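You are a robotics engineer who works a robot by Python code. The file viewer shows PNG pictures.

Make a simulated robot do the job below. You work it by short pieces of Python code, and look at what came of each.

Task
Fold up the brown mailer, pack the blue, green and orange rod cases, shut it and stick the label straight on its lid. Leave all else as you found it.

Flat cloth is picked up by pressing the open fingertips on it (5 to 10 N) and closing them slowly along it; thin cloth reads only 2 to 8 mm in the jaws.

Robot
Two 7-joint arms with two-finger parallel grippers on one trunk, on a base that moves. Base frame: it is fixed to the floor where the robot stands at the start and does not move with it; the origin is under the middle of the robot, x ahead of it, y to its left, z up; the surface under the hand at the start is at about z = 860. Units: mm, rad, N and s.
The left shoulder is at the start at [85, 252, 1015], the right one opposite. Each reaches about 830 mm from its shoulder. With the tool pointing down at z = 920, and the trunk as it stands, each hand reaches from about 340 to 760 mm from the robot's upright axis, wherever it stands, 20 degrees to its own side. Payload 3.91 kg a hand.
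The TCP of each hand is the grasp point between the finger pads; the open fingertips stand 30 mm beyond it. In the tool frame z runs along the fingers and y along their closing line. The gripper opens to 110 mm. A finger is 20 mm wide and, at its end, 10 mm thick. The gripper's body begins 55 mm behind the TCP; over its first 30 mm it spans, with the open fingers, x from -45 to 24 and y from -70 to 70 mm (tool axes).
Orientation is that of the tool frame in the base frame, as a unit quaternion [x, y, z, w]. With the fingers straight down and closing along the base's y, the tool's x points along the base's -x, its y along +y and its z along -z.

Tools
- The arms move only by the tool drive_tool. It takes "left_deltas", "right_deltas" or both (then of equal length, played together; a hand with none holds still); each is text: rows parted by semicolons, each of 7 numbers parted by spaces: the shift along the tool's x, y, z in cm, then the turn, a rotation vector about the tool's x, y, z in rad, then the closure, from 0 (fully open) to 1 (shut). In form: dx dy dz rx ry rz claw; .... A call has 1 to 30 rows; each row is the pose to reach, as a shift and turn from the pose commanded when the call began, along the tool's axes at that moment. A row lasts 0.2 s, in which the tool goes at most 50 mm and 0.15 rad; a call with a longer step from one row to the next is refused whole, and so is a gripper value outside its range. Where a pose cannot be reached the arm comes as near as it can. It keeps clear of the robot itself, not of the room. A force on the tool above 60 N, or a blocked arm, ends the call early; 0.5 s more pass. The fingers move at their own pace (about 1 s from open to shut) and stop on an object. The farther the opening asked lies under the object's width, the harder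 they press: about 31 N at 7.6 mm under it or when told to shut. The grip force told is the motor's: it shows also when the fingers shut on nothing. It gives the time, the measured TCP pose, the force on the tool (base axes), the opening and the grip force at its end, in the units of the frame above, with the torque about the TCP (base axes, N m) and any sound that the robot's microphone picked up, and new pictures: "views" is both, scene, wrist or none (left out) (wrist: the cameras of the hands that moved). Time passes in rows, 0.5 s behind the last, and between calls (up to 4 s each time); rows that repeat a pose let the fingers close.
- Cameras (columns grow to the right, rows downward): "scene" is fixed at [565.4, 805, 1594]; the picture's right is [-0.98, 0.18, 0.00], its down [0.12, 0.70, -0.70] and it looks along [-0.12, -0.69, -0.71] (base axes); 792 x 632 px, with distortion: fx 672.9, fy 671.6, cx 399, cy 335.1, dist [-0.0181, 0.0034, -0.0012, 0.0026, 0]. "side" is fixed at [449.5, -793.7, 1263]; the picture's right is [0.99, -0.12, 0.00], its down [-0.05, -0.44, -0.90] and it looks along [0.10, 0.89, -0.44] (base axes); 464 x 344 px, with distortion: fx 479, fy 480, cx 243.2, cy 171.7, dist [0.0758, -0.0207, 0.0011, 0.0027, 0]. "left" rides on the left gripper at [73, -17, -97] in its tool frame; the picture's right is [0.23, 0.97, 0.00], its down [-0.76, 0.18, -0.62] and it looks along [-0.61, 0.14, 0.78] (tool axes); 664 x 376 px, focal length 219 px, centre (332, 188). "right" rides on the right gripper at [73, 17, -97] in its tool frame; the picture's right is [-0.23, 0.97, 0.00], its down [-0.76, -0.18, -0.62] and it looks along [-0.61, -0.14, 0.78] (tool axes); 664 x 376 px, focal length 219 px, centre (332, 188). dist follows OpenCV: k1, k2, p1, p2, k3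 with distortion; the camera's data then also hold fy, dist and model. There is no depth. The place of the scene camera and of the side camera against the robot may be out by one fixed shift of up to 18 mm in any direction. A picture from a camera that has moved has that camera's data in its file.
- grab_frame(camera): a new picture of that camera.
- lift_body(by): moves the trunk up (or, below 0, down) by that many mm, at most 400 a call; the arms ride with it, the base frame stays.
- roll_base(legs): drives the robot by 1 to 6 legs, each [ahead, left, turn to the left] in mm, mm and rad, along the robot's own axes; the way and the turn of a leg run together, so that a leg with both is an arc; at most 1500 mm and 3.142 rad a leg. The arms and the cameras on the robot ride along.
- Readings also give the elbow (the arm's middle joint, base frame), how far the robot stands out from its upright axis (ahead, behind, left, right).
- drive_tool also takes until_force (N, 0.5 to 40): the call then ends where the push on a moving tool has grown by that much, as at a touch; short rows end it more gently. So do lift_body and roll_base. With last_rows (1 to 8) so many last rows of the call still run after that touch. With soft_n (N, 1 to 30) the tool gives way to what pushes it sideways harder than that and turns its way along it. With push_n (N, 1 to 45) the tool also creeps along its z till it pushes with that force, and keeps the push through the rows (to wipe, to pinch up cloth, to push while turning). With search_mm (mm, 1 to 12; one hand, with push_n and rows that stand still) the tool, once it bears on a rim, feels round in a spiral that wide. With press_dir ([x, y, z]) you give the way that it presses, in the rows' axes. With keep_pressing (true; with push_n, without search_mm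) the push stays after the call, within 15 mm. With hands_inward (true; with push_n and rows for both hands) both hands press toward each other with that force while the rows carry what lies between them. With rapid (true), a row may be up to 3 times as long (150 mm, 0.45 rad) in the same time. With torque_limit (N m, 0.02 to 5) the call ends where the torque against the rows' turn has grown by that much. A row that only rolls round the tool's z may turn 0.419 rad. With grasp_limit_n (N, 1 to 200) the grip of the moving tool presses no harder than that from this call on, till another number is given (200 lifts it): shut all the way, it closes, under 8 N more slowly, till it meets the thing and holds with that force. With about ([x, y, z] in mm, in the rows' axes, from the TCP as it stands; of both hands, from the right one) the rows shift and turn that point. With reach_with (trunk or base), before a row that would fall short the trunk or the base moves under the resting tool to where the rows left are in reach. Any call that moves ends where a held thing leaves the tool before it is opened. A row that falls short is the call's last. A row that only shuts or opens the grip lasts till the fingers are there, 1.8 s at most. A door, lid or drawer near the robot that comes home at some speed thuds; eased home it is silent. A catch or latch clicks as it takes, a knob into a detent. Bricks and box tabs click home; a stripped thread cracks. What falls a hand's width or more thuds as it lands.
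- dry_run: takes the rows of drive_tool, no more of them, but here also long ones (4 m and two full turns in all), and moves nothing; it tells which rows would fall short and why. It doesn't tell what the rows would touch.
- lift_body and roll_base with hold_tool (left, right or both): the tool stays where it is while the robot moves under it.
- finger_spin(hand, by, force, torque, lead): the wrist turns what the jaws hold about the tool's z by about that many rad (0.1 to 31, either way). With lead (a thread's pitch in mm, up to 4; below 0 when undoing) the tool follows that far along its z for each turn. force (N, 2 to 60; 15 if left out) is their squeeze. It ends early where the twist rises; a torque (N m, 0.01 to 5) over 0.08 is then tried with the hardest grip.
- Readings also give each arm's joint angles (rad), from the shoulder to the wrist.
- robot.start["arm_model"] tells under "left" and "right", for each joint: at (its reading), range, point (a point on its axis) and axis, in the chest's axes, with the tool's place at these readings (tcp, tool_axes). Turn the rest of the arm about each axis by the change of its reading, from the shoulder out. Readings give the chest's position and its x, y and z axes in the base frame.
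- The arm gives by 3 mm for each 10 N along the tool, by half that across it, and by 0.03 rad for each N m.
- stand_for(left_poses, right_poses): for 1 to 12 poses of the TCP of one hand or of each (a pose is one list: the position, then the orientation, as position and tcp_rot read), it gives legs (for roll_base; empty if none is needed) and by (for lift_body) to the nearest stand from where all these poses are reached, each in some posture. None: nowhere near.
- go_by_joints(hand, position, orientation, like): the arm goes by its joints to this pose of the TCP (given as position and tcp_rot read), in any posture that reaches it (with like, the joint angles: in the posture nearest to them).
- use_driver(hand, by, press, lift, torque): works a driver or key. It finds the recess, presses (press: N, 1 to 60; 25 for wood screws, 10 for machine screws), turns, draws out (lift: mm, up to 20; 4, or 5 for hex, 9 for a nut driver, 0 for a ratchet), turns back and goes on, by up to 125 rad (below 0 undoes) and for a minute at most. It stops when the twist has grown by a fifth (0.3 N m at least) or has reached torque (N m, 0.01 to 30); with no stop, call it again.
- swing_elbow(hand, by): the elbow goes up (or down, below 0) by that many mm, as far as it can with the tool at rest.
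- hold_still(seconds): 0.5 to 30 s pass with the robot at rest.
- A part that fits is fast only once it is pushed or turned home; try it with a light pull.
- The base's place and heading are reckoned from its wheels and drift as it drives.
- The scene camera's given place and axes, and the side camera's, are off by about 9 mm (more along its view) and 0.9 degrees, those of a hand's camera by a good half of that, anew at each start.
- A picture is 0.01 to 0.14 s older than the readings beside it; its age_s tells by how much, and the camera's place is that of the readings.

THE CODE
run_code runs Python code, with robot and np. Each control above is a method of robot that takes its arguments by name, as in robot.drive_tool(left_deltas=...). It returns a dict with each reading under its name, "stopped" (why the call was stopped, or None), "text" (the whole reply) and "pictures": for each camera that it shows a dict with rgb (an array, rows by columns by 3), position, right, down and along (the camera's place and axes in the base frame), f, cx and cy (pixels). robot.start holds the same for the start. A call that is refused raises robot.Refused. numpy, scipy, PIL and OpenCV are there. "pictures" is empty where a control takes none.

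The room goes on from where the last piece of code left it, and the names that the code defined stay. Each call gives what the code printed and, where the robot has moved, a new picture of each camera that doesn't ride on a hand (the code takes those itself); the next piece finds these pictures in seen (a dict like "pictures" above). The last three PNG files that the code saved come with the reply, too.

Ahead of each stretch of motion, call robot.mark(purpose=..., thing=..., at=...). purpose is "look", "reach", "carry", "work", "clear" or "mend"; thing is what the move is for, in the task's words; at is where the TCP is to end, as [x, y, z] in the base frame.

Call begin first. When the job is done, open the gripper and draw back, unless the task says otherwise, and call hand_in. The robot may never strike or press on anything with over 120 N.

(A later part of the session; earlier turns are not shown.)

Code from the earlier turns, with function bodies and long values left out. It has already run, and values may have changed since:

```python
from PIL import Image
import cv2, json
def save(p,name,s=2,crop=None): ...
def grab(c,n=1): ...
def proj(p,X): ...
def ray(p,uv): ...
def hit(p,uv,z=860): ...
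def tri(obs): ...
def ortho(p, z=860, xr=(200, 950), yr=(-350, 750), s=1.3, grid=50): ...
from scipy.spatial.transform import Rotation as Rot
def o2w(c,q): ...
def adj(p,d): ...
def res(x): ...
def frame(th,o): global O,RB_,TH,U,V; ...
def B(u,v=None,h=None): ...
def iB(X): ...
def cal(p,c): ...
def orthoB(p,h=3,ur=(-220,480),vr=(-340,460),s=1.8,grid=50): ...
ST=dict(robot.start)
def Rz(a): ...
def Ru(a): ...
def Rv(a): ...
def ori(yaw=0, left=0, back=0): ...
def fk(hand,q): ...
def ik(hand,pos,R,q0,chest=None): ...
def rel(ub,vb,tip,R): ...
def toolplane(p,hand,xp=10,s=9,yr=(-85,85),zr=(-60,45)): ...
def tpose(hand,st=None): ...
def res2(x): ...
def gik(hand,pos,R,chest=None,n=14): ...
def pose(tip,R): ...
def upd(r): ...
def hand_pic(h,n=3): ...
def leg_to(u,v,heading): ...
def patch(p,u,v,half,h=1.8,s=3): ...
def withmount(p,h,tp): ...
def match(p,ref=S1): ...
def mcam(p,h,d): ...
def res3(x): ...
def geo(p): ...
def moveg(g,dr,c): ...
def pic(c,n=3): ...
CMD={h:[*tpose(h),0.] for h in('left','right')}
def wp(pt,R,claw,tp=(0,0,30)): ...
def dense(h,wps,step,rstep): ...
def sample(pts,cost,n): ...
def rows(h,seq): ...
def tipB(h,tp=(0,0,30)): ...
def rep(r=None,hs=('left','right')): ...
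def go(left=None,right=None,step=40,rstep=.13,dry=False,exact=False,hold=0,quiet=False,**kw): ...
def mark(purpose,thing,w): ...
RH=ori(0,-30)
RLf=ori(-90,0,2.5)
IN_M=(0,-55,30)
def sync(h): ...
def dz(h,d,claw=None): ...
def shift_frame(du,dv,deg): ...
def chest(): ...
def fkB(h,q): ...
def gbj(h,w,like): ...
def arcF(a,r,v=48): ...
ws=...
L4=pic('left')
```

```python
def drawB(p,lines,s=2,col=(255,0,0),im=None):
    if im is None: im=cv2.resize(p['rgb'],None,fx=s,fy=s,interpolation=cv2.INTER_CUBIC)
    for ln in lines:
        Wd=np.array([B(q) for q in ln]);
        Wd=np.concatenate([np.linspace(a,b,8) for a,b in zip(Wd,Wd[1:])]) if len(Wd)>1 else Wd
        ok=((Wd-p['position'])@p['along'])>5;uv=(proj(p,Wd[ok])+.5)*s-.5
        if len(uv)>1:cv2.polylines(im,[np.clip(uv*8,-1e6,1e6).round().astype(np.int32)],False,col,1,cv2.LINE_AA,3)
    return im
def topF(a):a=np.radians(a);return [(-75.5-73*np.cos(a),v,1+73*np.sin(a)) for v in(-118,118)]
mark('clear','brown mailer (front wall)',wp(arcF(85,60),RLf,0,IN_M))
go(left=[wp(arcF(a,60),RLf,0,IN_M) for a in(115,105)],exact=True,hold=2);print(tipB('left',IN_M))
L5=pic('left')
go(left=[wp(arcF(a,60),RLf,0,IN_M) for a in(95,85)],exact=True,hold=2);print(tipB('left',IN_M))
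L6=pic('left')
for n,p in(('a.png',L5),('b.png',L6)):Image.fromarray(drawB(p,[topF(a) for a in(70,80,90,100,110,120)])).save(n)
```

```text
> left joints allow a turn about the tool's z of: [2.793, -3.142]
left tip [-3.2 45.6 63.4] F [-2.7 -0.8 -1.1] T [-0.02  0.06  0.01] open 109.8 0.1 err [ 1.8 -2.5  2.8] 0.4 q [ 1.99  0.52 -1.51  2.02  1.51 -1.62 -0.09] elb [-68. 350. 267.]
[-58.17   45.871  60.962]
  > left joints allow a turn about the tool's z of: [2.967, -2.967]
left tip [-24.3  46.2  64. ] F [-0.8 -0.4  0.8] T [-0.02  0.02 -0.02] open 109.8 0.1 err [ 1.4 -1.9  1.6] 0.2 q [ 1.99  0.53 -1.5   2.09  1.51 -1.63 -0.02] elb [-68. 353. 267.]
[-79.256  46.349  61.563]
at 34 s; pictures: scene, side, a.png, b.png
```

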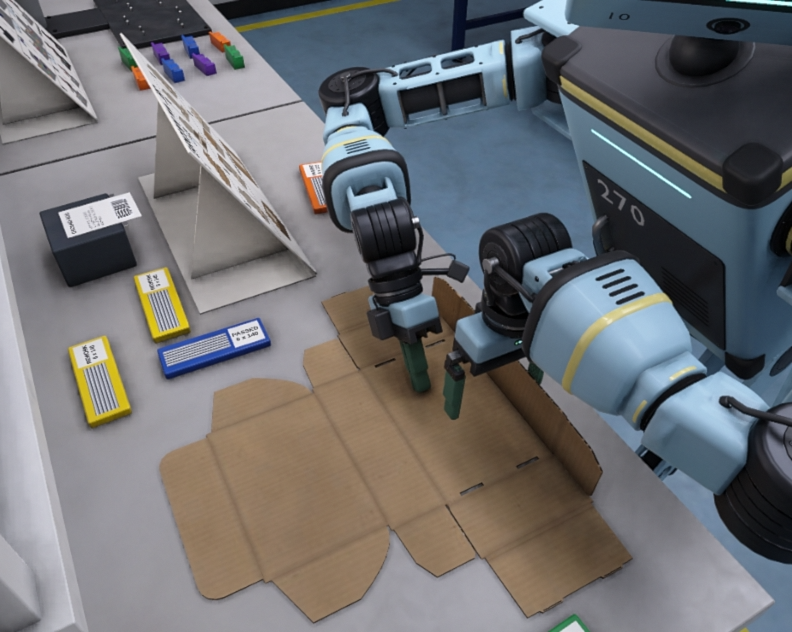

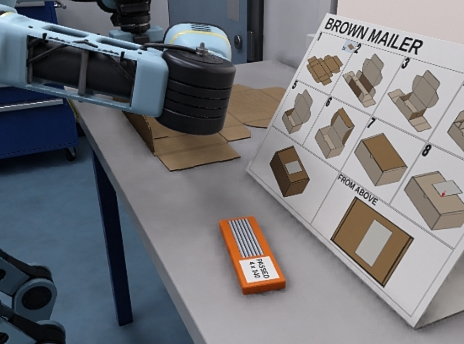

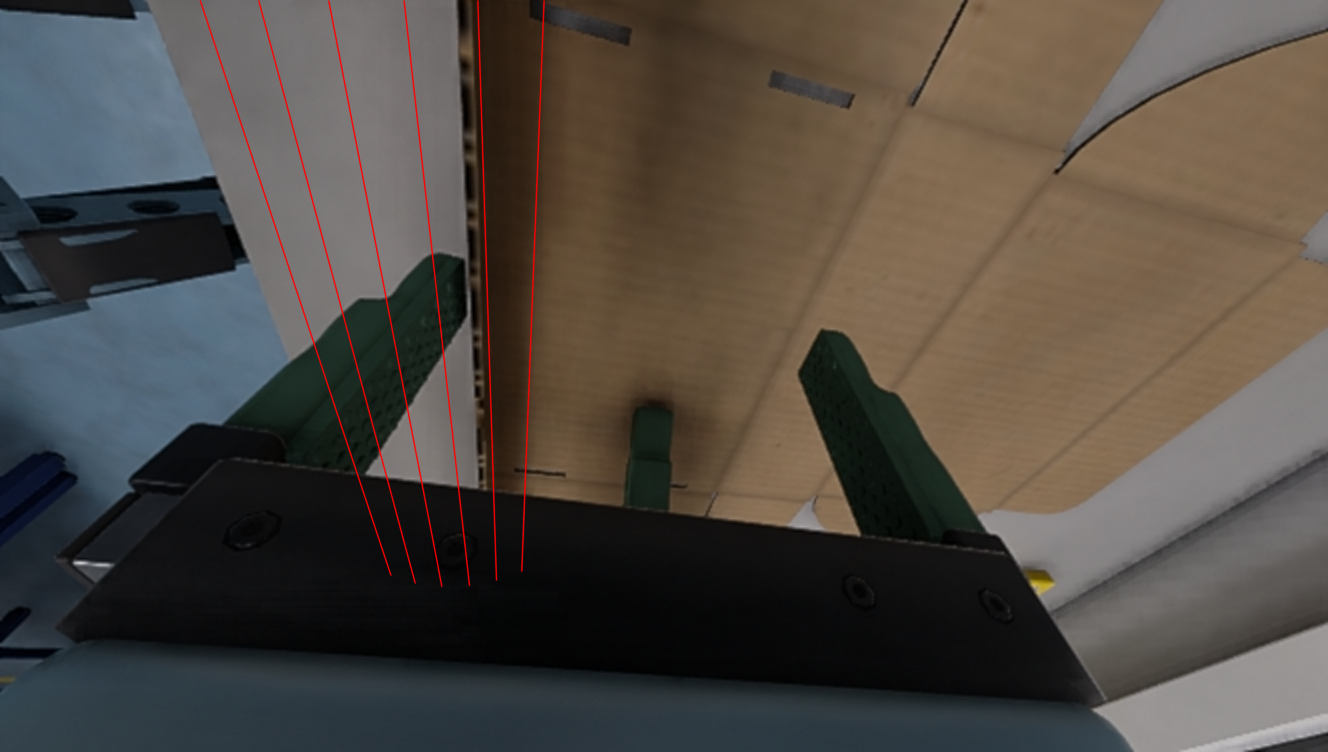

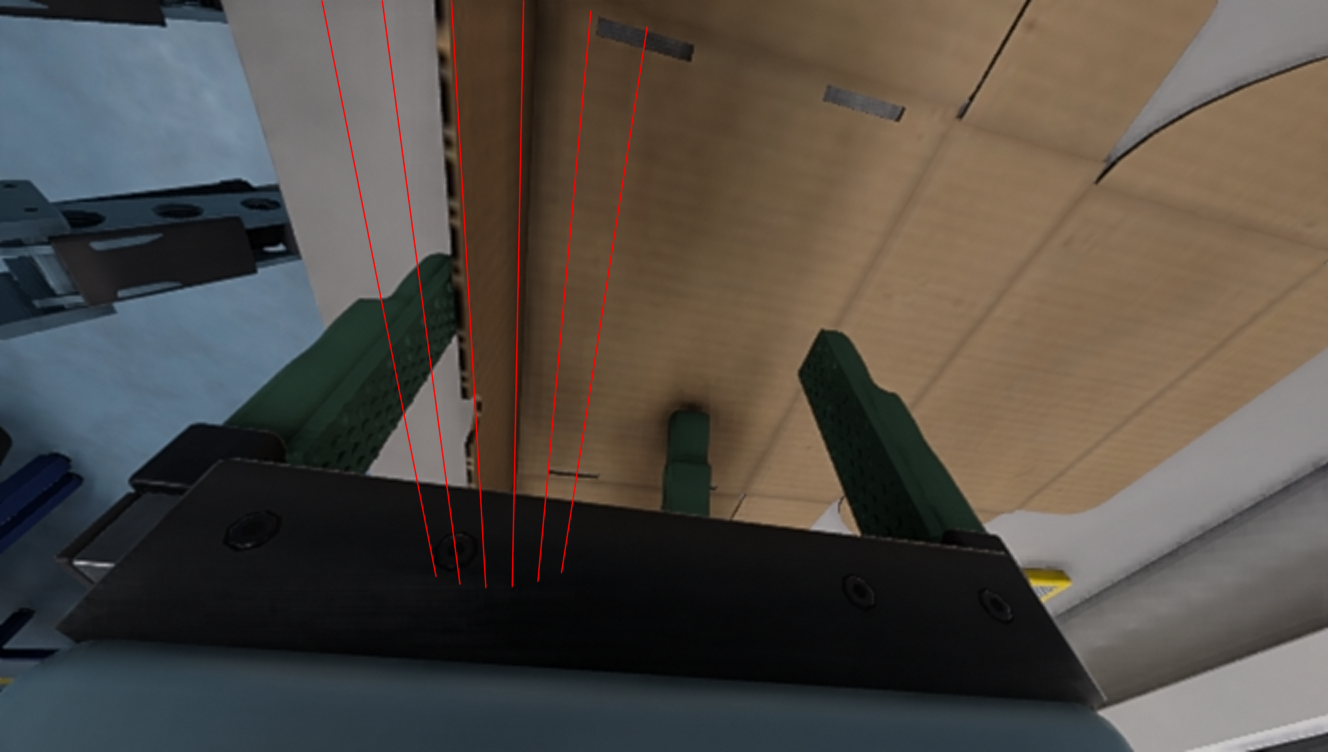

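```python
ws=[wp(arcF(a,r,52),RLf,0,IN_M) for a,r in((98,60),(111,60),(124,60),(136,59),(146,58))]
mark('work','brown mailer (front wall up)',ws[-1])
go(left=ws,exact=True,hold=2);t=tipB('left',IN_M);print(t,np.degrees(np.arctan2(t[2],-75.5-t[0])))
L5=pic('left')
ws=[wp(arcF(a,r,55),RLf,0,IN_M) for a,r in((130,60),(114,61),(98,63),(82,66))]
mark('clear','brown mailer (front wall)',ws[-1])
go(left=ws,exact=True);print(tipB('left',IN_M))
L6=pic('left')
Image.fromarray(drawB(L5,[topF(a) for a in(130,140,150)])).save('a.png')
Image.fromarray(drawB(L6,[topF(a) for a in(80,90,100,110)])).save('b.png')
```

```text
> left joints allow a turn about the tool's z of: [2.793, -3.316]
left tip [27.5 50.5 41.6] F [-6.7  1.5 10.6] T [-0.02  0.84 -0.07] open 109.8 0.3 err [ 0.5 -1.5  6.5] 1.2 q [ 1.95  0.51 -1.52  1.89  1.48 -1.6  -0.21] elb [-69. 346. 251.]
[-27.494  50.882  40.267] 140.01053897188632
  > left joints allow a turn about the tool's z of: [2.967, -2.967]
left tip [-25.9  54.1  71.7] F [ 0.4  0.4 -0.5] T [-0.01  0.    0.02] open 109.8 0.0 err [ 3.6 -0.9  3.7] 0.5 q [ 1.99  0.56 -1.49  2.11  1.52 -1.64 -0.03] elb [-76. 360. 270.]
[-80.805  54.204  68.902]
at 37 s; pictures: scene, side, a.png, b.png
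```

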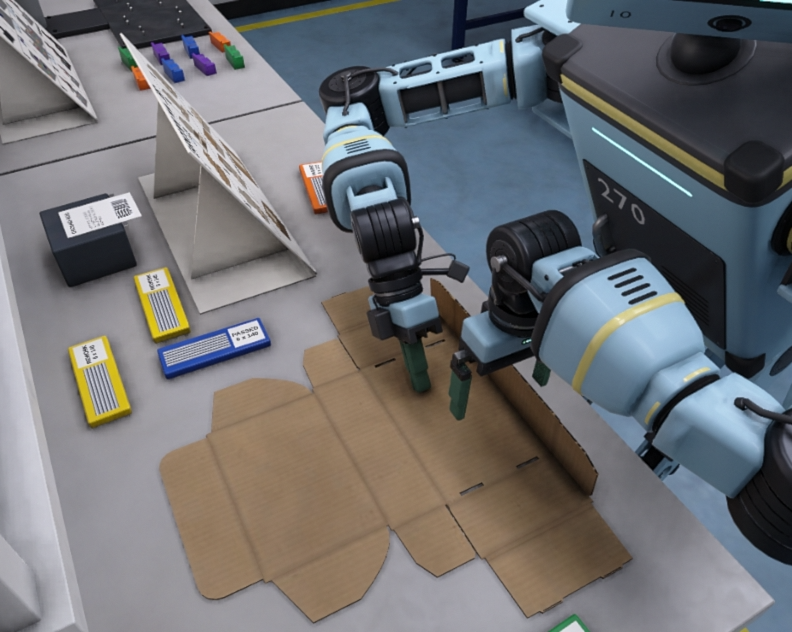

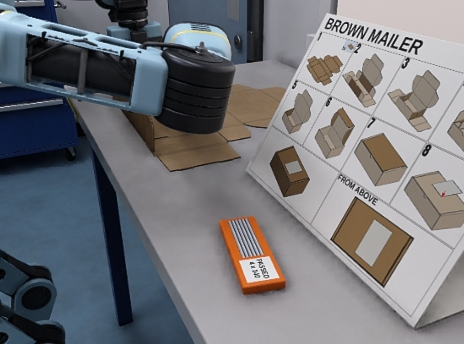

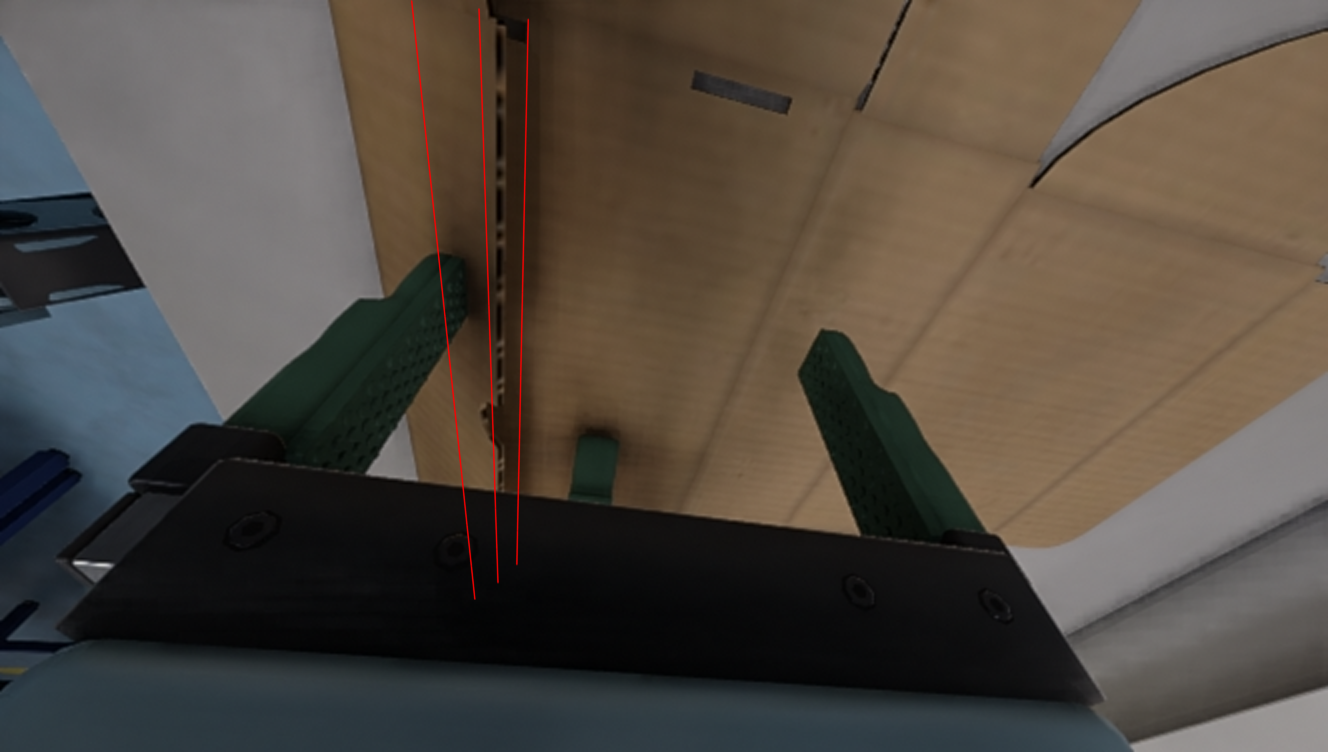

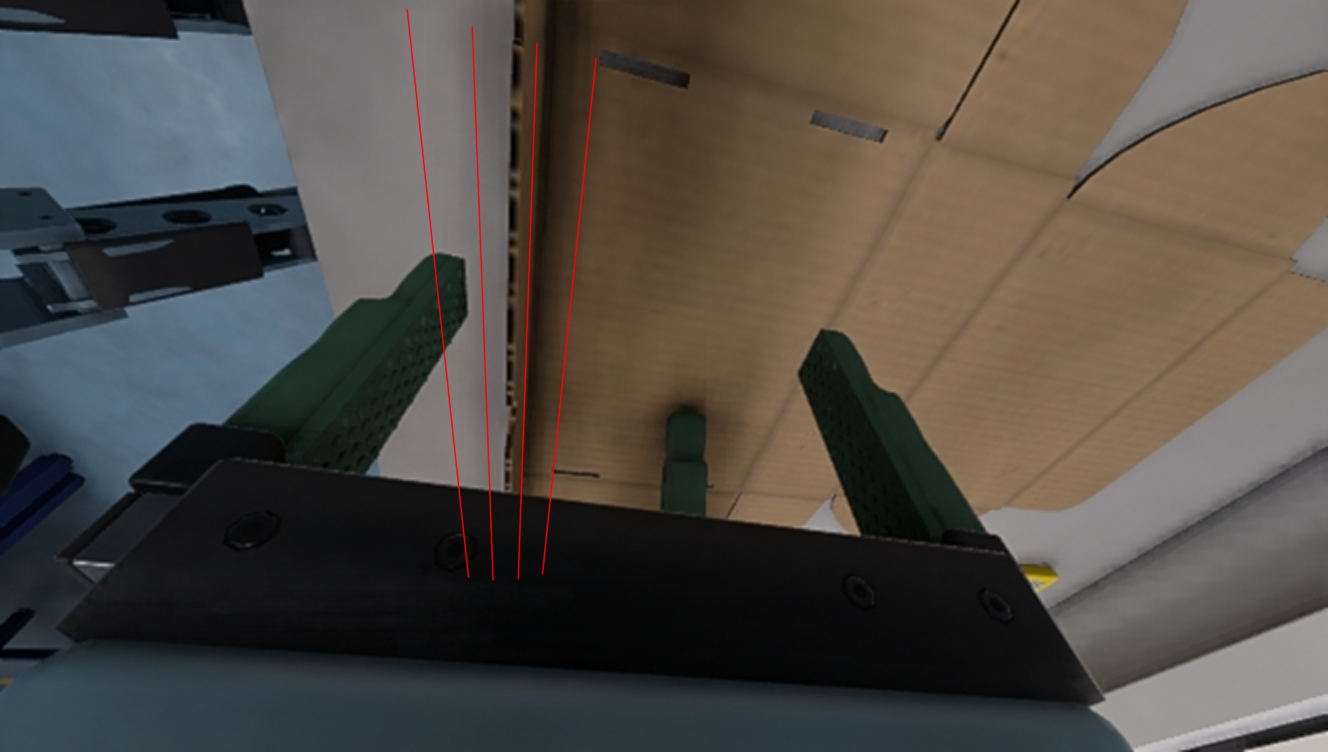

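```python
CMD['left'][0]=CMD['left'][0]+RB_@np.array([1.6,-1,1.2])
from matplotlib.path import Path as MP
```

```text
Traceback (most recent call last):
  File "code30", line 3, in <module>
    from matplotlib.path import Path as MP
ModuleNotFoundError: No module named 'matplotlib'
at 37 s; pictures: none, as the robot has not moved
```

```python
from scipy.spatial import cKDTree
A=dict(F=96,Bk=0,Lid=0,T=0,DL=0,DR=0,EFL=0,EFR=0,EBL=0,EBR=0,SL=0,SR=0,IL=0,IR=0)
def hinge(T,p,ax,a):
    R=Rot.from_rotvec(np.radians(a)*np.array(ax,float)).as_matrix();M=np.eye(4);M[:3,:3]=R;p=np.array([*p,1.]);M[:3,3]=p-R@p;return T@M
def panels(**kw):
    a={**A,**kw};I=np.eye(4);out={};T={}
    def add(n,M,poly):T[n]=M;out[n]=(M,np.array(poly,float))
    add('floor',I,[(-76,-120),(76,-120),(76,120),(-76,120)])
    add('F',hinge(I,(-76,0),(0,1,0),a['F']),[(-76,-118),(-149,-118),(-149,118),(-76,118)])
    add('Bk',hinge(I,(76,0),(0,-1,0),a['Bk']),[(76,-118),(149,-118),(149,118),(76,118)])
    add('Lid',hinge(T['Bk'],(149,0),(0,-1,0),a['Lid']),[(149,-110),(299,-110),(299,110),(149,110)])
    add('T',hinge(T['Lid'],(299,0),(0,-1,0),a['T']),[(299,-104),(350,-104),(362,-98),(367,-85),(367,85),(362,98),(350,104),(299,104)])
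    for s,c in((1,'L'),(-1,'R')):
        add('D'+c,hinge(T['Lid'],(0,110*s),(s,0,0),a['D'+c]),[(u,v*s) for u,v in[(152,110),(159,131),(180,153),(215,172),(270,172),(293,110)]])
        add('EF'+c,hinge(T['F'],(0,118*s),(s,0,0),a['EF'+c]),[(u,v*s) for u,v in[(-79,118),(-80,190),(-132,190),(-144,164),(-147,118)]])
        add('EB'+c,hinge(T['Bk'],(0,118*s),(s,0,0),a['EB'+c]),[(u,v*s) for u,v in[(79,118),(80,190),(132,190),(144,164),(147,118)]])
        add('S'+c,hinge(I,(0,120*s),(s,0,0),a['S'+c]),[(u,v*s) for u,v in[(-77,120),(77,120),(77,194),(-77,194)]])
        M=hinge(T['S'+c],(0,194*s),(s,0,0),a['I'+c]/2)
        add('I'+c,hinge(M,(0,199.5*s),(s,0,0),a['I'+c]/2),[(u,v*s) for u,v in[(-74,199.5),(74,199.5),(71,271),(-71,271)]])
    return out
def ppt(pn,n,u,v,d=0):return (pn[n][0]@np.array([u,v,1+d,1.]))[:3]
def outl(pn,names=None):return [[ppt(pn,n,*q) for q in list(pn[n][1])+[pn[n][1][0]]] for n in(names or pn)]
def pcloud(poly,st=3):
    lo=poly.min(0);hi=poly.max(0);g=np.stack(np.meshgrid(np.arange(lo[0],hi[0],st),np.arange(lo[1],hi[1],st)),-1).reshape(-1,2)
    ins=np.array([cv2.pointPolygonTest(poly.astype(np.float32),tuple(map(float,q)),False)>=0 for q in g])
    e=np.concatenate([np.linspace(a,b,int(np.linalg.norm(a-b)/2)+2) for a,b in zip(poly,np.roll(poly,-1,0))]);return np.r_[g[ins],e]
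PC={n:pcloud(v[1]) for n,v in panels().items()}
def gboxes(h,o):
    cy=-15 if h=='left' else 19;o=o/2
    return {'f+':[(-10,10),(o,o+10),(0,30)],'f-':[(-10,10),(-o-10,-o),(0,30)],'r+':[(-11,11),(o,o+15),(-55,0)],'r-':[(-11,11),(-o-15,-o),(-55,0)],
     'body':[(-24,24),(-68,68),(-105,-55)],'motor':[(-46,-24),(-22,22),(-115,-65)],'flange':[(-35,35),(-35,35),(-145,-105)],'wrist':[(-52,52),(-52,52),(-245,-145)],'cam':[(60,97),(cy-15,cy+15),(-122,-85)]}
def clear(h,w,pn,thr=6,skip=()):
    R=RB_.T@w[1];p=iB(w[0]);o=110*(1-w[2]);res_=[]
    for k,b in gboxes(h,o).items():
        b=np.array(b,float);c=b.mean(1);hs=(b[:,1]-b[:,0])/2
        low=(p+R@c)[2]-np.abs(R[2])@hs
        if low<thr+(14 if k=='wrist' else 0):res_.append((k,'table',round(low)))
        for n,(M,_) in pn.items():
            if n in skip:continue
            X=np.c_[PC[n],np.ones(len(PC[n]))]@M[:3,:3].T+M[:3,3]
            if X[:,2].max()<2:continue
            q=np.abs((X-p)@R-c)-hs;d=(np.linalg.norm(np.maximum(q,0),axis=1)+np.minimum(q.max(1),0)).min()
            if d<thr:res_.append((k,n,round(d)))
    return res_
def track(h,ws,q=None):
    q=ST[h+'_joint angles'] if q is None else q
    for w in ws:
        q,e,pts=ik(h,w[0],w[1],q,chest());yield q.round(2),round(e,1),iB(pts[3]).round()
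def fin(sg,o):return (0,sg*o/2,30)
def cl(o):return 1-o/110
RD=lambda lean:ori(-180,lean)
def back_pose(th,o,r=66,v=100,inpl=20,lean=94,rollmax=95):
    R=Rv(-min(th,rollmax))@Rz(-inpl)@RD(lean);t=np.radians(th)
    return wp((76+r*np.cos(t),v,r*np.sin(t)),R,cl(o),fin(-1,o))
seq=[(wp((243,181,10),RD(2.5),0,IN_M),0),(wp((241,171,30),RD(50),0,IN_M),8),(wp((238,140,35),RD(85),0,IN_M),12),(wp((215,103,48),Rv(-18)@RD(92),0,IN_M),19),
 (back_pose(35,110),35),(back_pose(55,110),55),(back_pose(75,80),75),(back_pose(95,50),95),(back_pose(115,40,68),115),(back_pose(132,40,68),138)]
HR=wp((-30,-45,4),ori(0,0,15),0)
for (w,th),t in zip(seq,track('left',[w for w,_ in seq])):
    print(th,t,clear('left',w,panels(Bk=th,Lid=min(0,110-th))))
print(clear('right',HR,panels(Bk=138,Lid=-28)),list(track('right',[HR])))
```

```text
0 (array([ 1.8 ,  0.19, -1.09,  0.71,  1.13, -1.65, -2.7 ]), np.float64(0.0), array([-46., 243., 216.])) []
8 (array([ 1.64,  0.33, -0.53,  0.68,  1.5 , -1.65, -2.97]), np.float64(0.3), array([-66., 301., 182.])) [('f-', 'DL', 2)]
12 (array([ 1.41,  0.23,  0.04,  0.73,  1.57, -1.71, -2.97]), np.float64(26.8), array([-91., 285., 115.])) [('f-', 'DL', -3), ('r-', 'DL', -2)]
19 (array([ 1.19,  0.13,  0.17,  1.15,  1.57, -1.71, -2.97]), np.float64(47.4), array([-130.,  254.,   54.])) [('f-', 'Lid', 1), ('f-', 'DL', 1), ('r-', 'DL', 2)]
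35 (array([ 1.08,  0.16,  0.11,  1.43,  1.68, -1.98, -2.97]), np.float64(74.3), array([-157.,  263.,   30.])) [('f-', 'Bk', 1), ('f-', 'Lid', 1), ('f-', 'DL', 2), ('f-', 'EBL', 2), ('r-', 'DL', 3), ('r-', 'EBL', 3)]
55 (array([ 1.01,  0.18,  0.11,  1.73,  1.65, -1.98, -2.97]), np.float64(108.5), array([-175.,  269.,   17.])) [('f-', 'Bk', 1), ('f-', 'Lid', 1), ('f-', 'DL', 1), ('f-', 'EBL', 2), ('r-', 'DL', 3), ('r-', 'EBL', 3)]
75 (array([ 1.47,  0.93, -1.17,  1.59, -0.65,  1.14, -1.19]), np.float64(0.0), array([-180.,  458.,  171.])) [('f-', 'Bk', 0), ('f-', 'Lid', 0), ('f-', 'DL', 1), ('f-', 'EBL', 1), ('r-', 'DL', 2), ('r-', 'EBL', 2), ('cam', 'DL', 4)]
95 (array([ 1.2 ,  0.94, -0.86,  1.74, -0.89,  1.07, -1.35]), np.float64(0.0), array([-213.,  462.,  134.])) [('f-', 'Bk', 0), ('f-', 'Lid', 0), ('f-', 'DL', 1), ('f-', 'EBL', 1), ('r-', 'DL', 2), ('r-', 'EBL', 2), ('cam', 'DL', 3)]
115 (array([ 1.09,  0.94, -0.75,  1.81, -0.95,  1.07, -1.32]), np.float64(0.0), array([-229.,  464.,  121.])) [('f-', 'Bk', -2), ('f-', 'Lid', 2), ('f-', 'DL', 3), ('f-', 'EBL', -1), ('r-', 'DL', 6), ('r-', 'EBL', 2)]
138 (array([ 1.01,  0.95, -0.71,  1.86, -0.98,  1.06, -1.32]), np.float64(0.0), array([-244.,  467.,  113.])) [('f-', 'Bk', 0), ('f-', 'EBL', 4)]
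[('f+', 'table', 1), ('f-', 'table', 1), ('motor', 'Lid', 6), ('wrist', 'Lid', -3), ('wrist', 'T', -9)] [(array([ 2.01,  0.24, -1.75,  2.05, -1.93,  1.49, -1.29]), np.float64(0.0), array([ -39., -346.,  266.]))]
at 37 s; pictures: none, as the robot has not moved
```

```python
wa=wp((0,150,150),RLf,0);wb=wp((238,183,80),RD(2.5),0,IN_M)
qa=ik('left',wa[0],wa[1],ST['left_joint angles'],chest())[0];print(qa)
qb,e,_=ik('left',wb[0],wb[1],[2.1,.3,-1.6,.8,-1.6,1.5,.5],chest());print(qb,e)
for t in np.linspace(0,1,9):
    a,R,pts=fkB('left',qa+(qb-qa)*t);print('  ',a.round(),pts[3].round(),pts[5].round())
for (w,th),t in zip(seq,track('left',[w for w,_ in seq],qb)):print(th,t)
```

```text
[ 1.838  0.738 -1.04   2.075  1.592 -1.977 -0.281]
[ 2.067  0.261 -1.563  0.788 -1.521  1.584  0.524] 0.009193097530885106
   [  0. 150. 150.] [-111.  413.  243.] [-10. 150. 370.]
   [137.  91. 174.] [-98. 396. 247.] [ 33. 141. 361.]
   [251.  61. 244.] [-87. 378. 252.] [ 73. 133. 351.]
   [307.  31. 325.] [-76. 360. 257.] [109. 127. 339.]
   [306. -17. 367.] [-67. 342. 263.] [142. 124. 326.]
   [280. -68. 336.] [-59. 323. 269.] [172. 123. 315.]
   [258. -75. 238.] [-52. 304. 276.] [198. 125. 307.]
   [250.  -5. 131.] [-47. 285. 283.] [220. 130. 302.]
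   [238. 128.  82.] [-43. 265. 291.] [238. 138. 302.]
0 (array([ 1.96,  0.22, -1.59,  0.71, -1.55,  1.48,  0.48]), np.float64(0.0), array([-42., 253., 255.]))
8 (array([ 1.8 ,  0.45, -1.16,  0.67, -1.08,  1.45,  0.13]), np.float64(0.0), array([-67., 329., 218.]))
12 (array([ 1.7 ,  0.3 , -0.86,  0.19, -0.77,  1.69, -0.22]), np.float64(5.3), array([-59., 283., 192.]))
19 (array([ 1.44,  0.47, -0.77,  0.8 , -0.67,  1.46, -0.36]), np.float64(0.0), array([-106.,  340.,  127.]))
35 (array([ 1.38,  0.6 , -0.83,  1.11, -0.75,  1.61, -0.55]), np.float64(0.0), array([-131.,  377.,  121.]))
55 (array([ 1.29,  0.73, -0.78,  1.41, -0.83,  1.45, -0.75]), np.float64(0.0), array([-165.,  413.,  117.]))
75 (array([ 1.2 ,  0.81, -0.74,  1.59, -0.92,  1.3 , -1.01]), np.float64(0.0), array([-192.,  434.,  113.]))
95 (array([ 1.1 ,  0.87, -0.69,  1.74, -1.  ,  1.15, -1.29]), np.float64(0.0), array([-218.,  450.,  109.]))
115 (array([ 1.05,  0.91, -0.69,  1.81, -0.99,  1.11, -1.29]), np.float64(0.0), array([-232.,  459.,  111.]))
138 (array([ 0.99,  0.94, -0.68,  1.86, -0.99,  1.07, -1.31]), np.float64(0.0), array([-246.,  465.,  109.]))
at 37 s; pictures: none, as the robot has not moved
```

```python
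HRo=ori(0,0,15)
wL=[wp((-26,70,105),RLf,0),wp((-10,150,135),RLf,0),wp((20,200,150),RLf,0)]
wR=[wp((18,-46,25),RH,1),wp((5,-45,45),ori(0,-12,8),.6),wp((-26,-42,28),HRo,.1),wp((-28,-42,12),HRo,0)]
mark('reach','brown mailer (hold the floor down)',wR[-1])
go(wL,wR,step=25,rstep=.09)
w=wp((-29,-42,-6),HRo,0);mark('work','brown mailer (hold the floor down)',w)
go(right=[w],step=5,hold=1)
R4=pic('right');Image.fromarray(drawB(R4,outl(panels()))).save('r.png')
```

```text
> left joints allow a turn about the tool's z of: [2.443, -3.491]
  > right joints allow a turn about the tool's z of: [4.538, -1.745]
left tip [ 18.6 199.1 149.8] F [ 0.4 -0.   0.3] T [ 0.03  0.03 -0.03] open 109.8 0.0 err [-1.5 -1.  -0.2] 0.4 q [ 2.08  0.92 -1.35  2.03  1.67 -1.77 -0.46] elb [-146.  458.  296.]
right tip [-27.2 -43.4  13.9] F [ 0.3 -0.2 -0.2] T [-0.04  0.01 -0.01] open 110.2 0.0 err [ 1.  -1.4  1.9] 0.4 q [ 2.    0.24 -1.71  2.04 -1.92  1.52 -1.3 ] elb [ -39. -346.  266.]
  > right joints allow a turn about the tool's z of: [4.538, -1.745]
right tip [-27.5 -42.    7.1] F [ 1.  -1.3 25.7] T [-0.26  0.06 -0.01] open 110.1 0.2 err [ 1.3 -0.  13. ] 0.4 q [ 1.98  0.24 -1.73  2.04 -1.95  1.51 -1.3 ] elb [ -37. -343.  258.]
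at 41 s; pictures: scene, side, r.png
```

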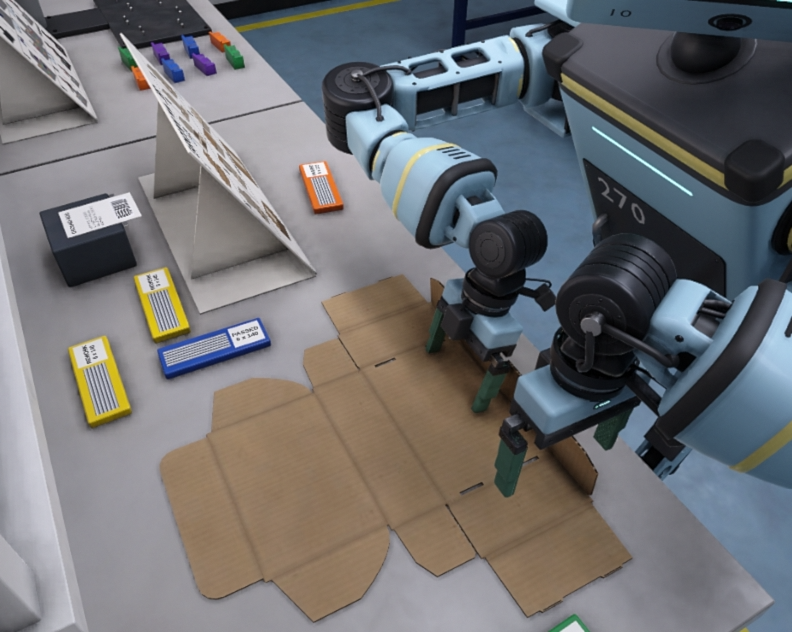

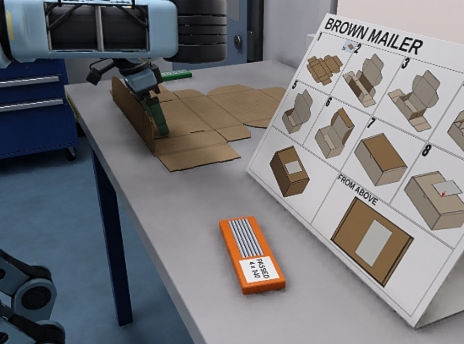

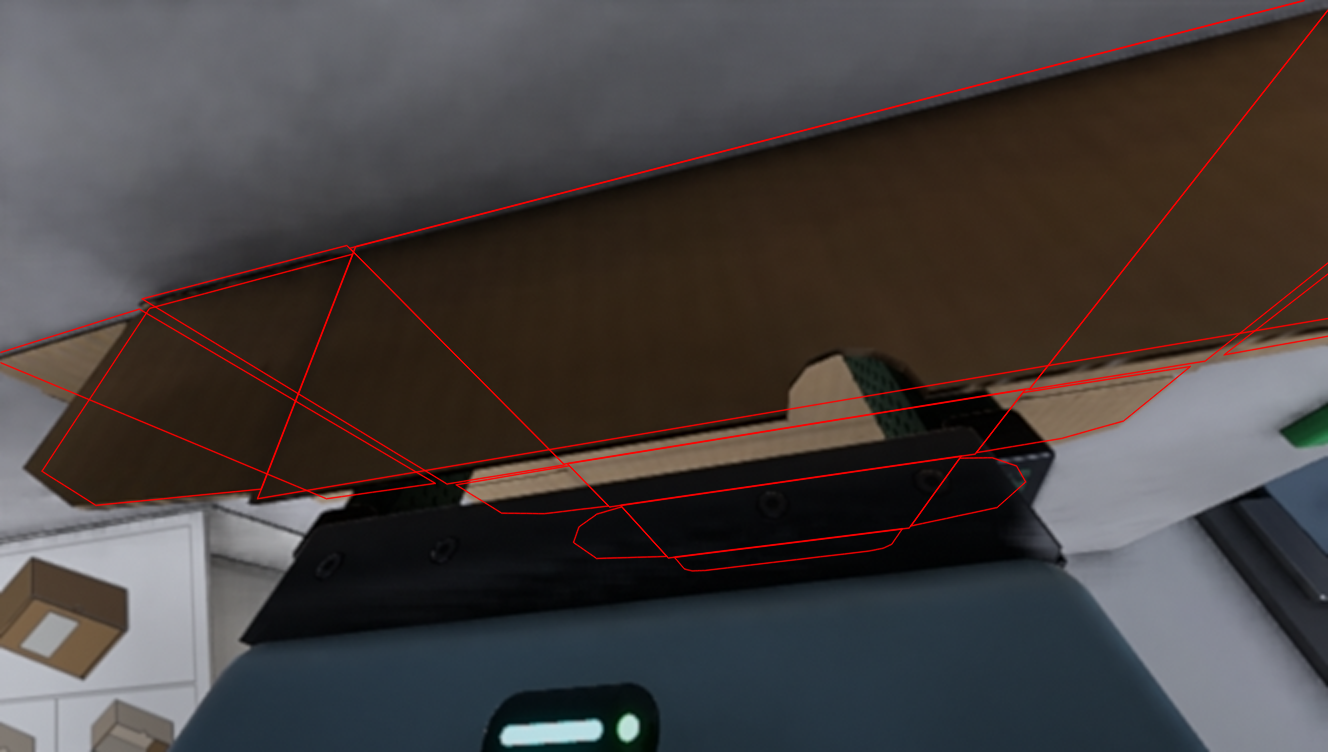

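```python
wb=wp((232,183,80),RD(2.5),0,IN_M)
mark('reach','brown mailer (lid edge)',wb)
gbj('left',wb,qb)
L4=pic('left');S4=pic('scene')
Image.fromarray(drawB(L4,outl(panels()))).save('l.png')
Image.fromarray(drawB(S4,outl(panels()))).save('s.png')
```

```text
left tip [231.  128.2  82.6] F [ 0.2 -0.2 -0.3] T [ 0.03 -0.    0.  ] open 109.8 0.1 err [-1.   0.1  0.2] 0.1 q [ 2.06  0.29 -1.56  0.86 -1.52  1.58  0.56] elb [-42. 276. 292.]
right tip [-27.5 -42.    7.1] F [ 0.5 -1.7 23.7] T [-0.21  0.01  0.05] open 110.1 0.1 err [ 1.3 -0.  13. ] 0.3 q [ 2.    0.23 -1.74  2.04 -1.94  1.5  -1.29] elb [ -40. -343.  266.]
at 46 s; pictures: scene, side, l.png, s.png
```

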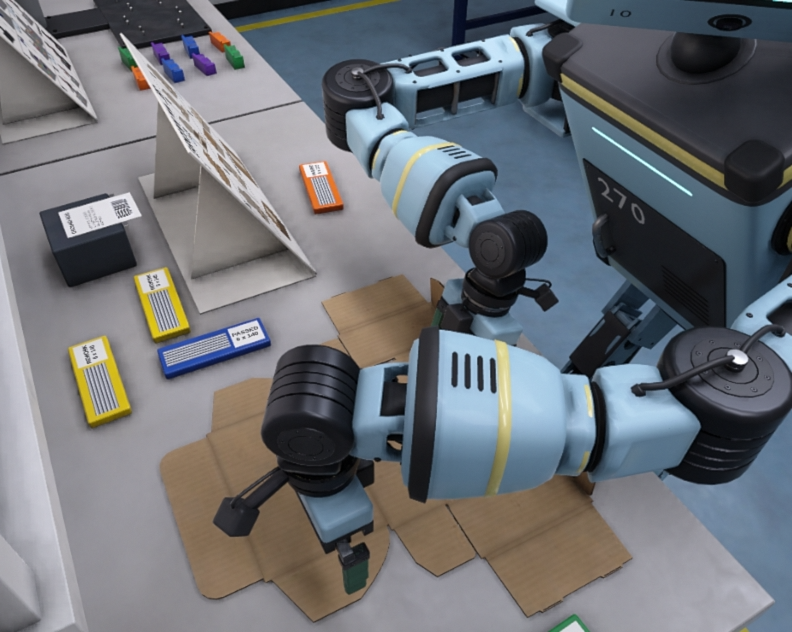

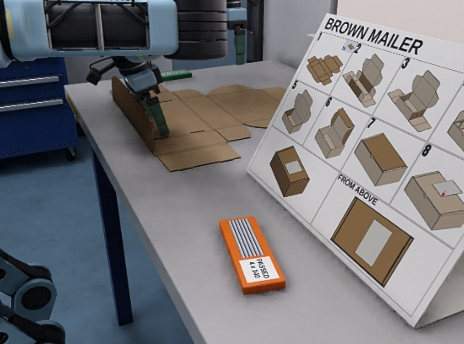

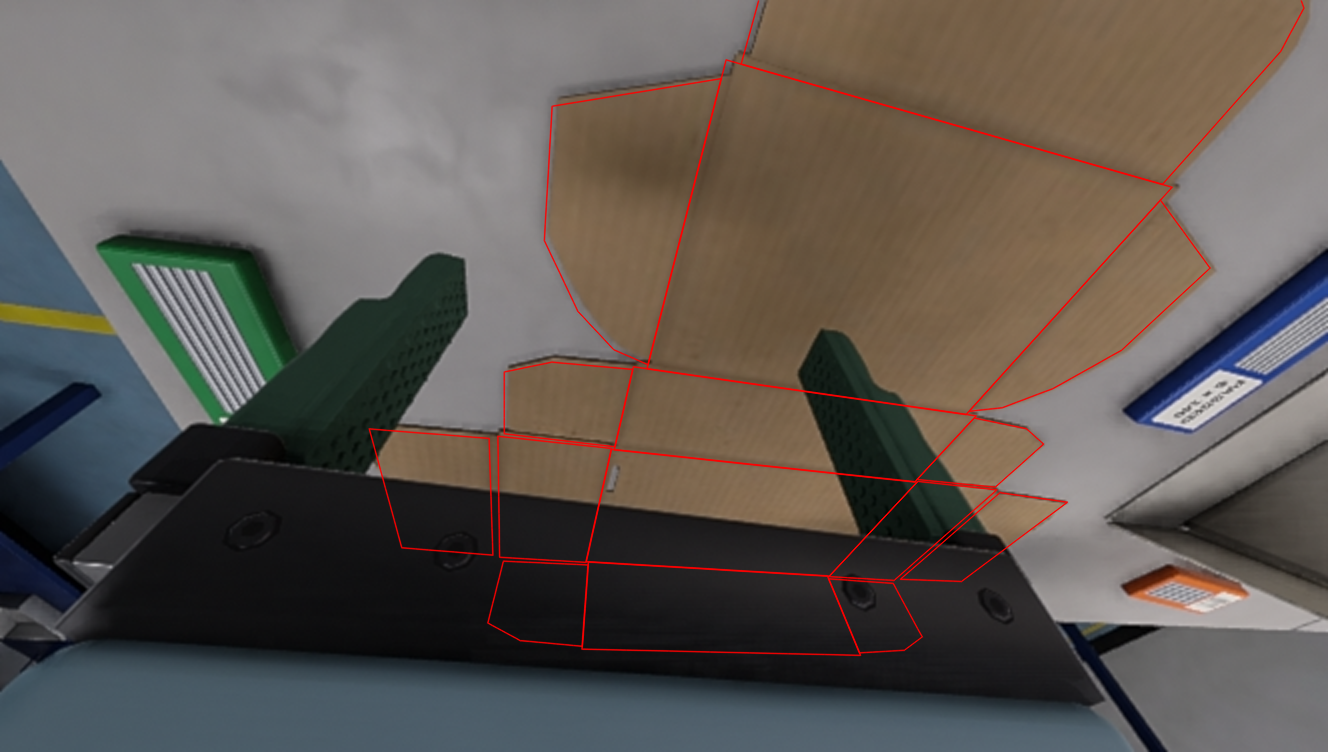

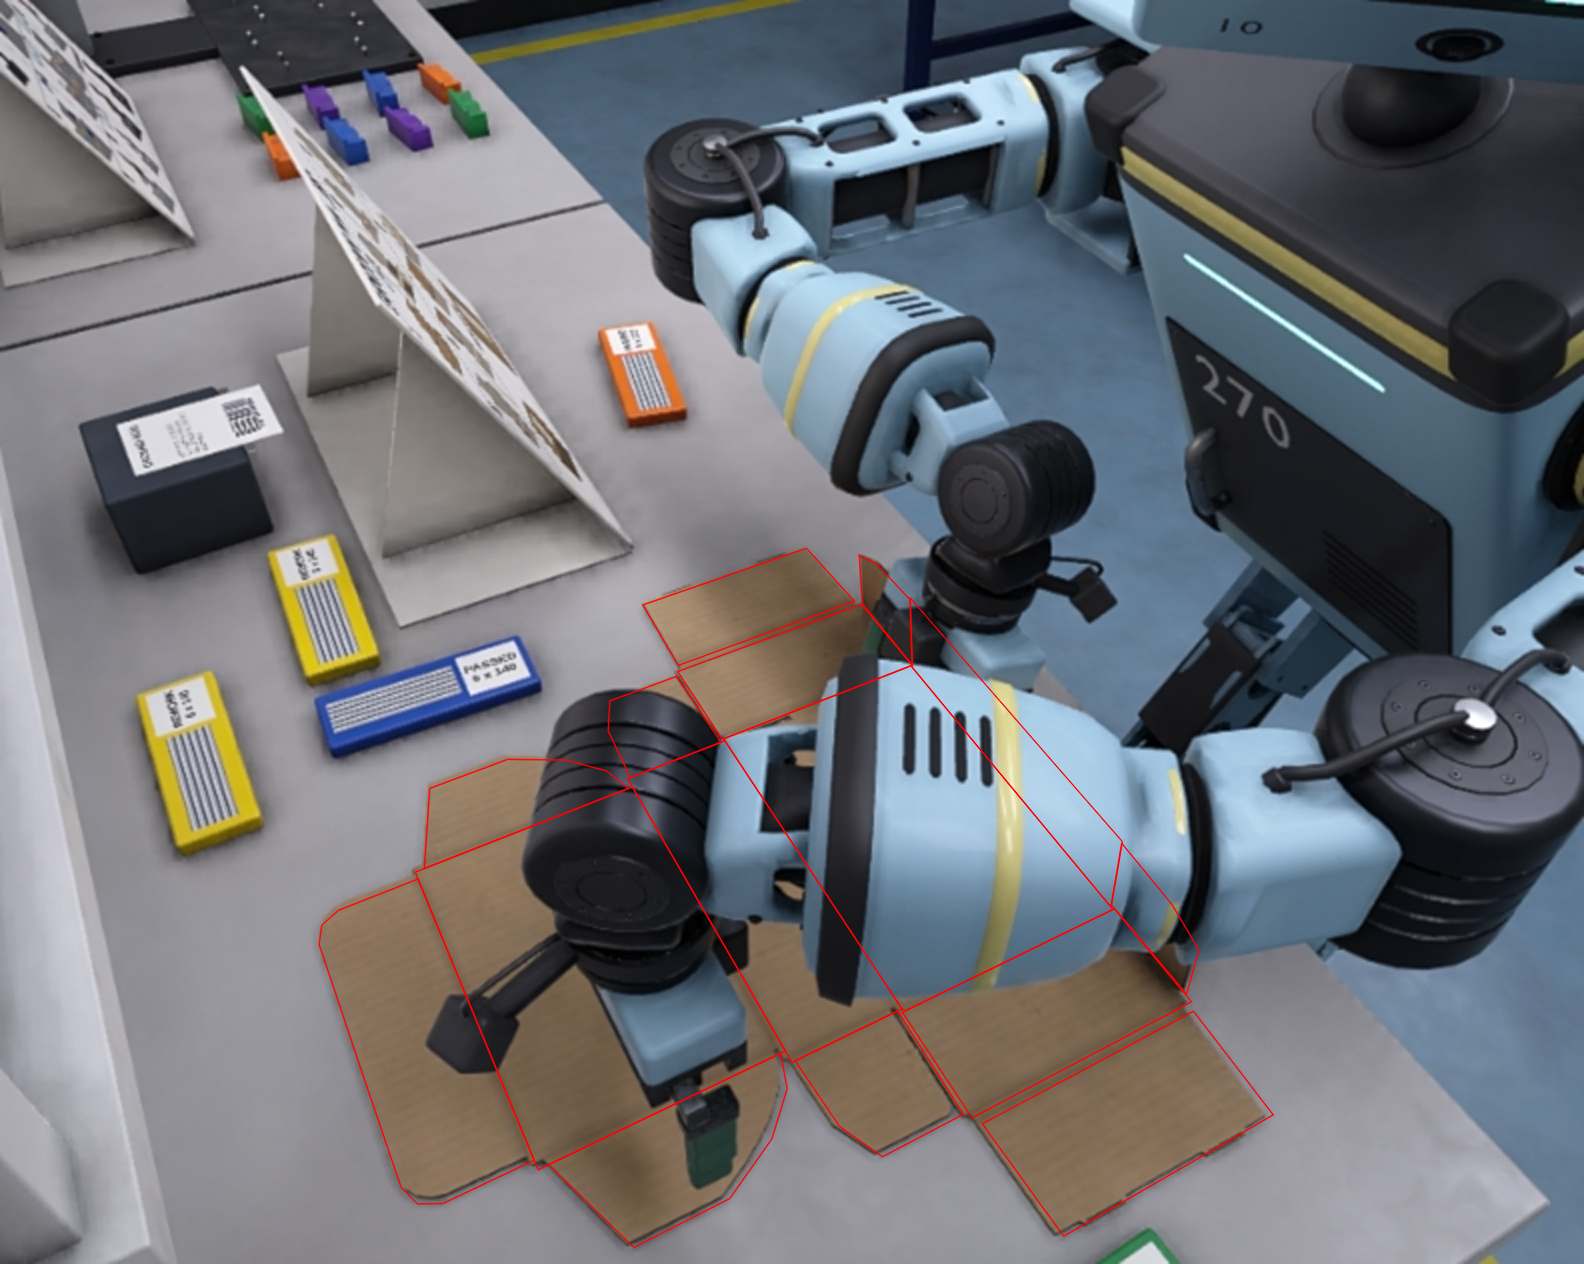

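```python
shift_frame(0.5,-0.5,-0.25)
w=wp((232,177,5),RD(2.5),0,IN_M);mark('reach','brown mailer (lid edge)',w)
go(left=[w],step=22);print(tipB('left',IN_M))
L4=pic('left');Image.fromarray(orthoB(L4,2,(130,330),(40,220),4.5,10)).save('a.png')
```

```text
> left joints allow a turn about the tool's z of: [3.491, -2.443]
left tip [228.1 122.8   5.9] F [0.5 1.  0. ] T [ 0.02 -0.01  0.02] open 109.8 0.0 err [-3.9  0.8 -1.5] 0.1 q [ 1.95  0.27 -1.59  0.84 -1.57  1.46  0.56] elb [-45. 271. 251.]
[227.966 177.751   3.49 ]
at 48 s; pictures: scene, side, a.png
```

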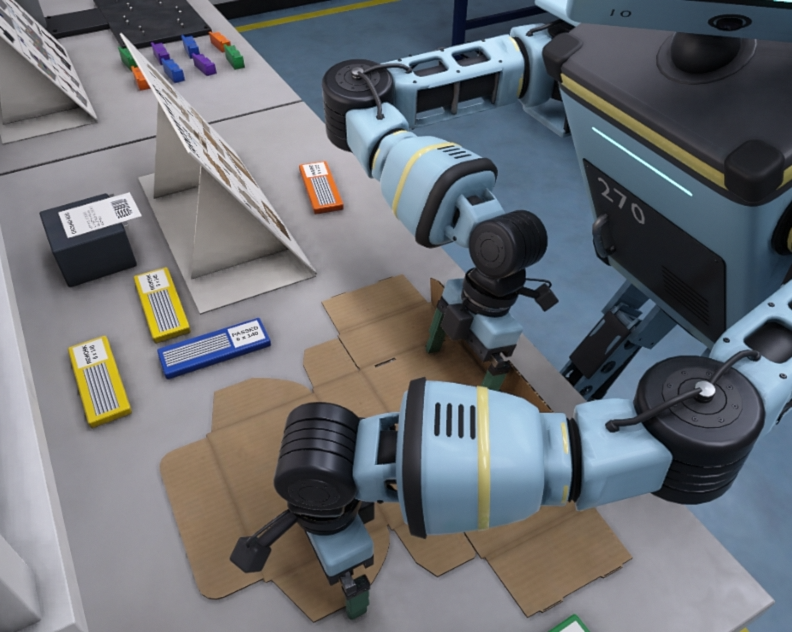

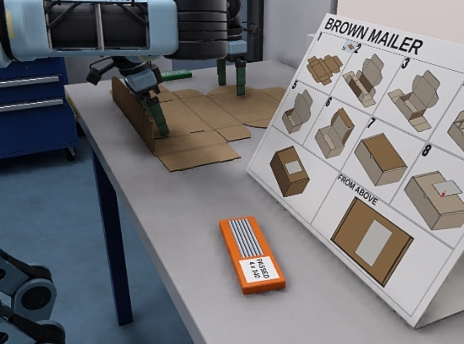

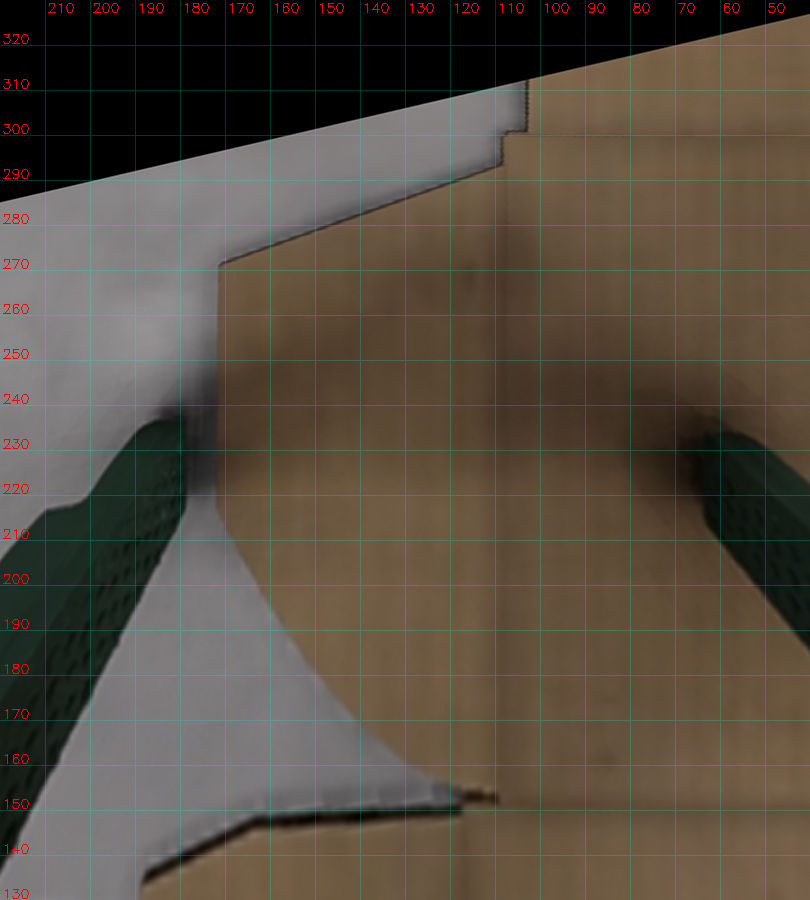

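```python
ws=[dz('left',(1,-1.5,-3.5)),dz('left',(2,-3,-5.5)),dz('left',(2,-6,-5.5)),dz('left',(2,-8.8,-5.5))]
mark('work','brown mailer (lid edge)',ws[-1])
go(left=ws,exact=True,hold=2)
print(tipB('left',IN_M));rep(None,('right',))
L4=pic('left');save(L4,'l.png',4,(150,40,400,280))
```

```text
> left joints allow a turn about the tool's z of: [3.491, -2.443]
left tip [233.1 115.    3.1] F [0.2 3.6 0.7] T [0.2  0.   0.01] open 109.8 0.0 err [-0.9  1.5  1.2] 0.4 q [ 1.94  0.23 -1.59  0.78 -1.57  1.46  0.54] elb [-43. 256. 249.]
[233.08  169.923   1.131]
right tip [-27.9 -41.7   7.1] F [ 0.4 -2.5 24.2] T [-0.23  0.04 -0.01] open 110.1 0.1 err [ 1.3 -0.  13. ] 0.3 q [ 2.    0.24 -1.74  2.04 -1.94  1.5  -1.29] elb [ -39. -343.  266.]
at 49 s; pictures: scene, side, l.png
```

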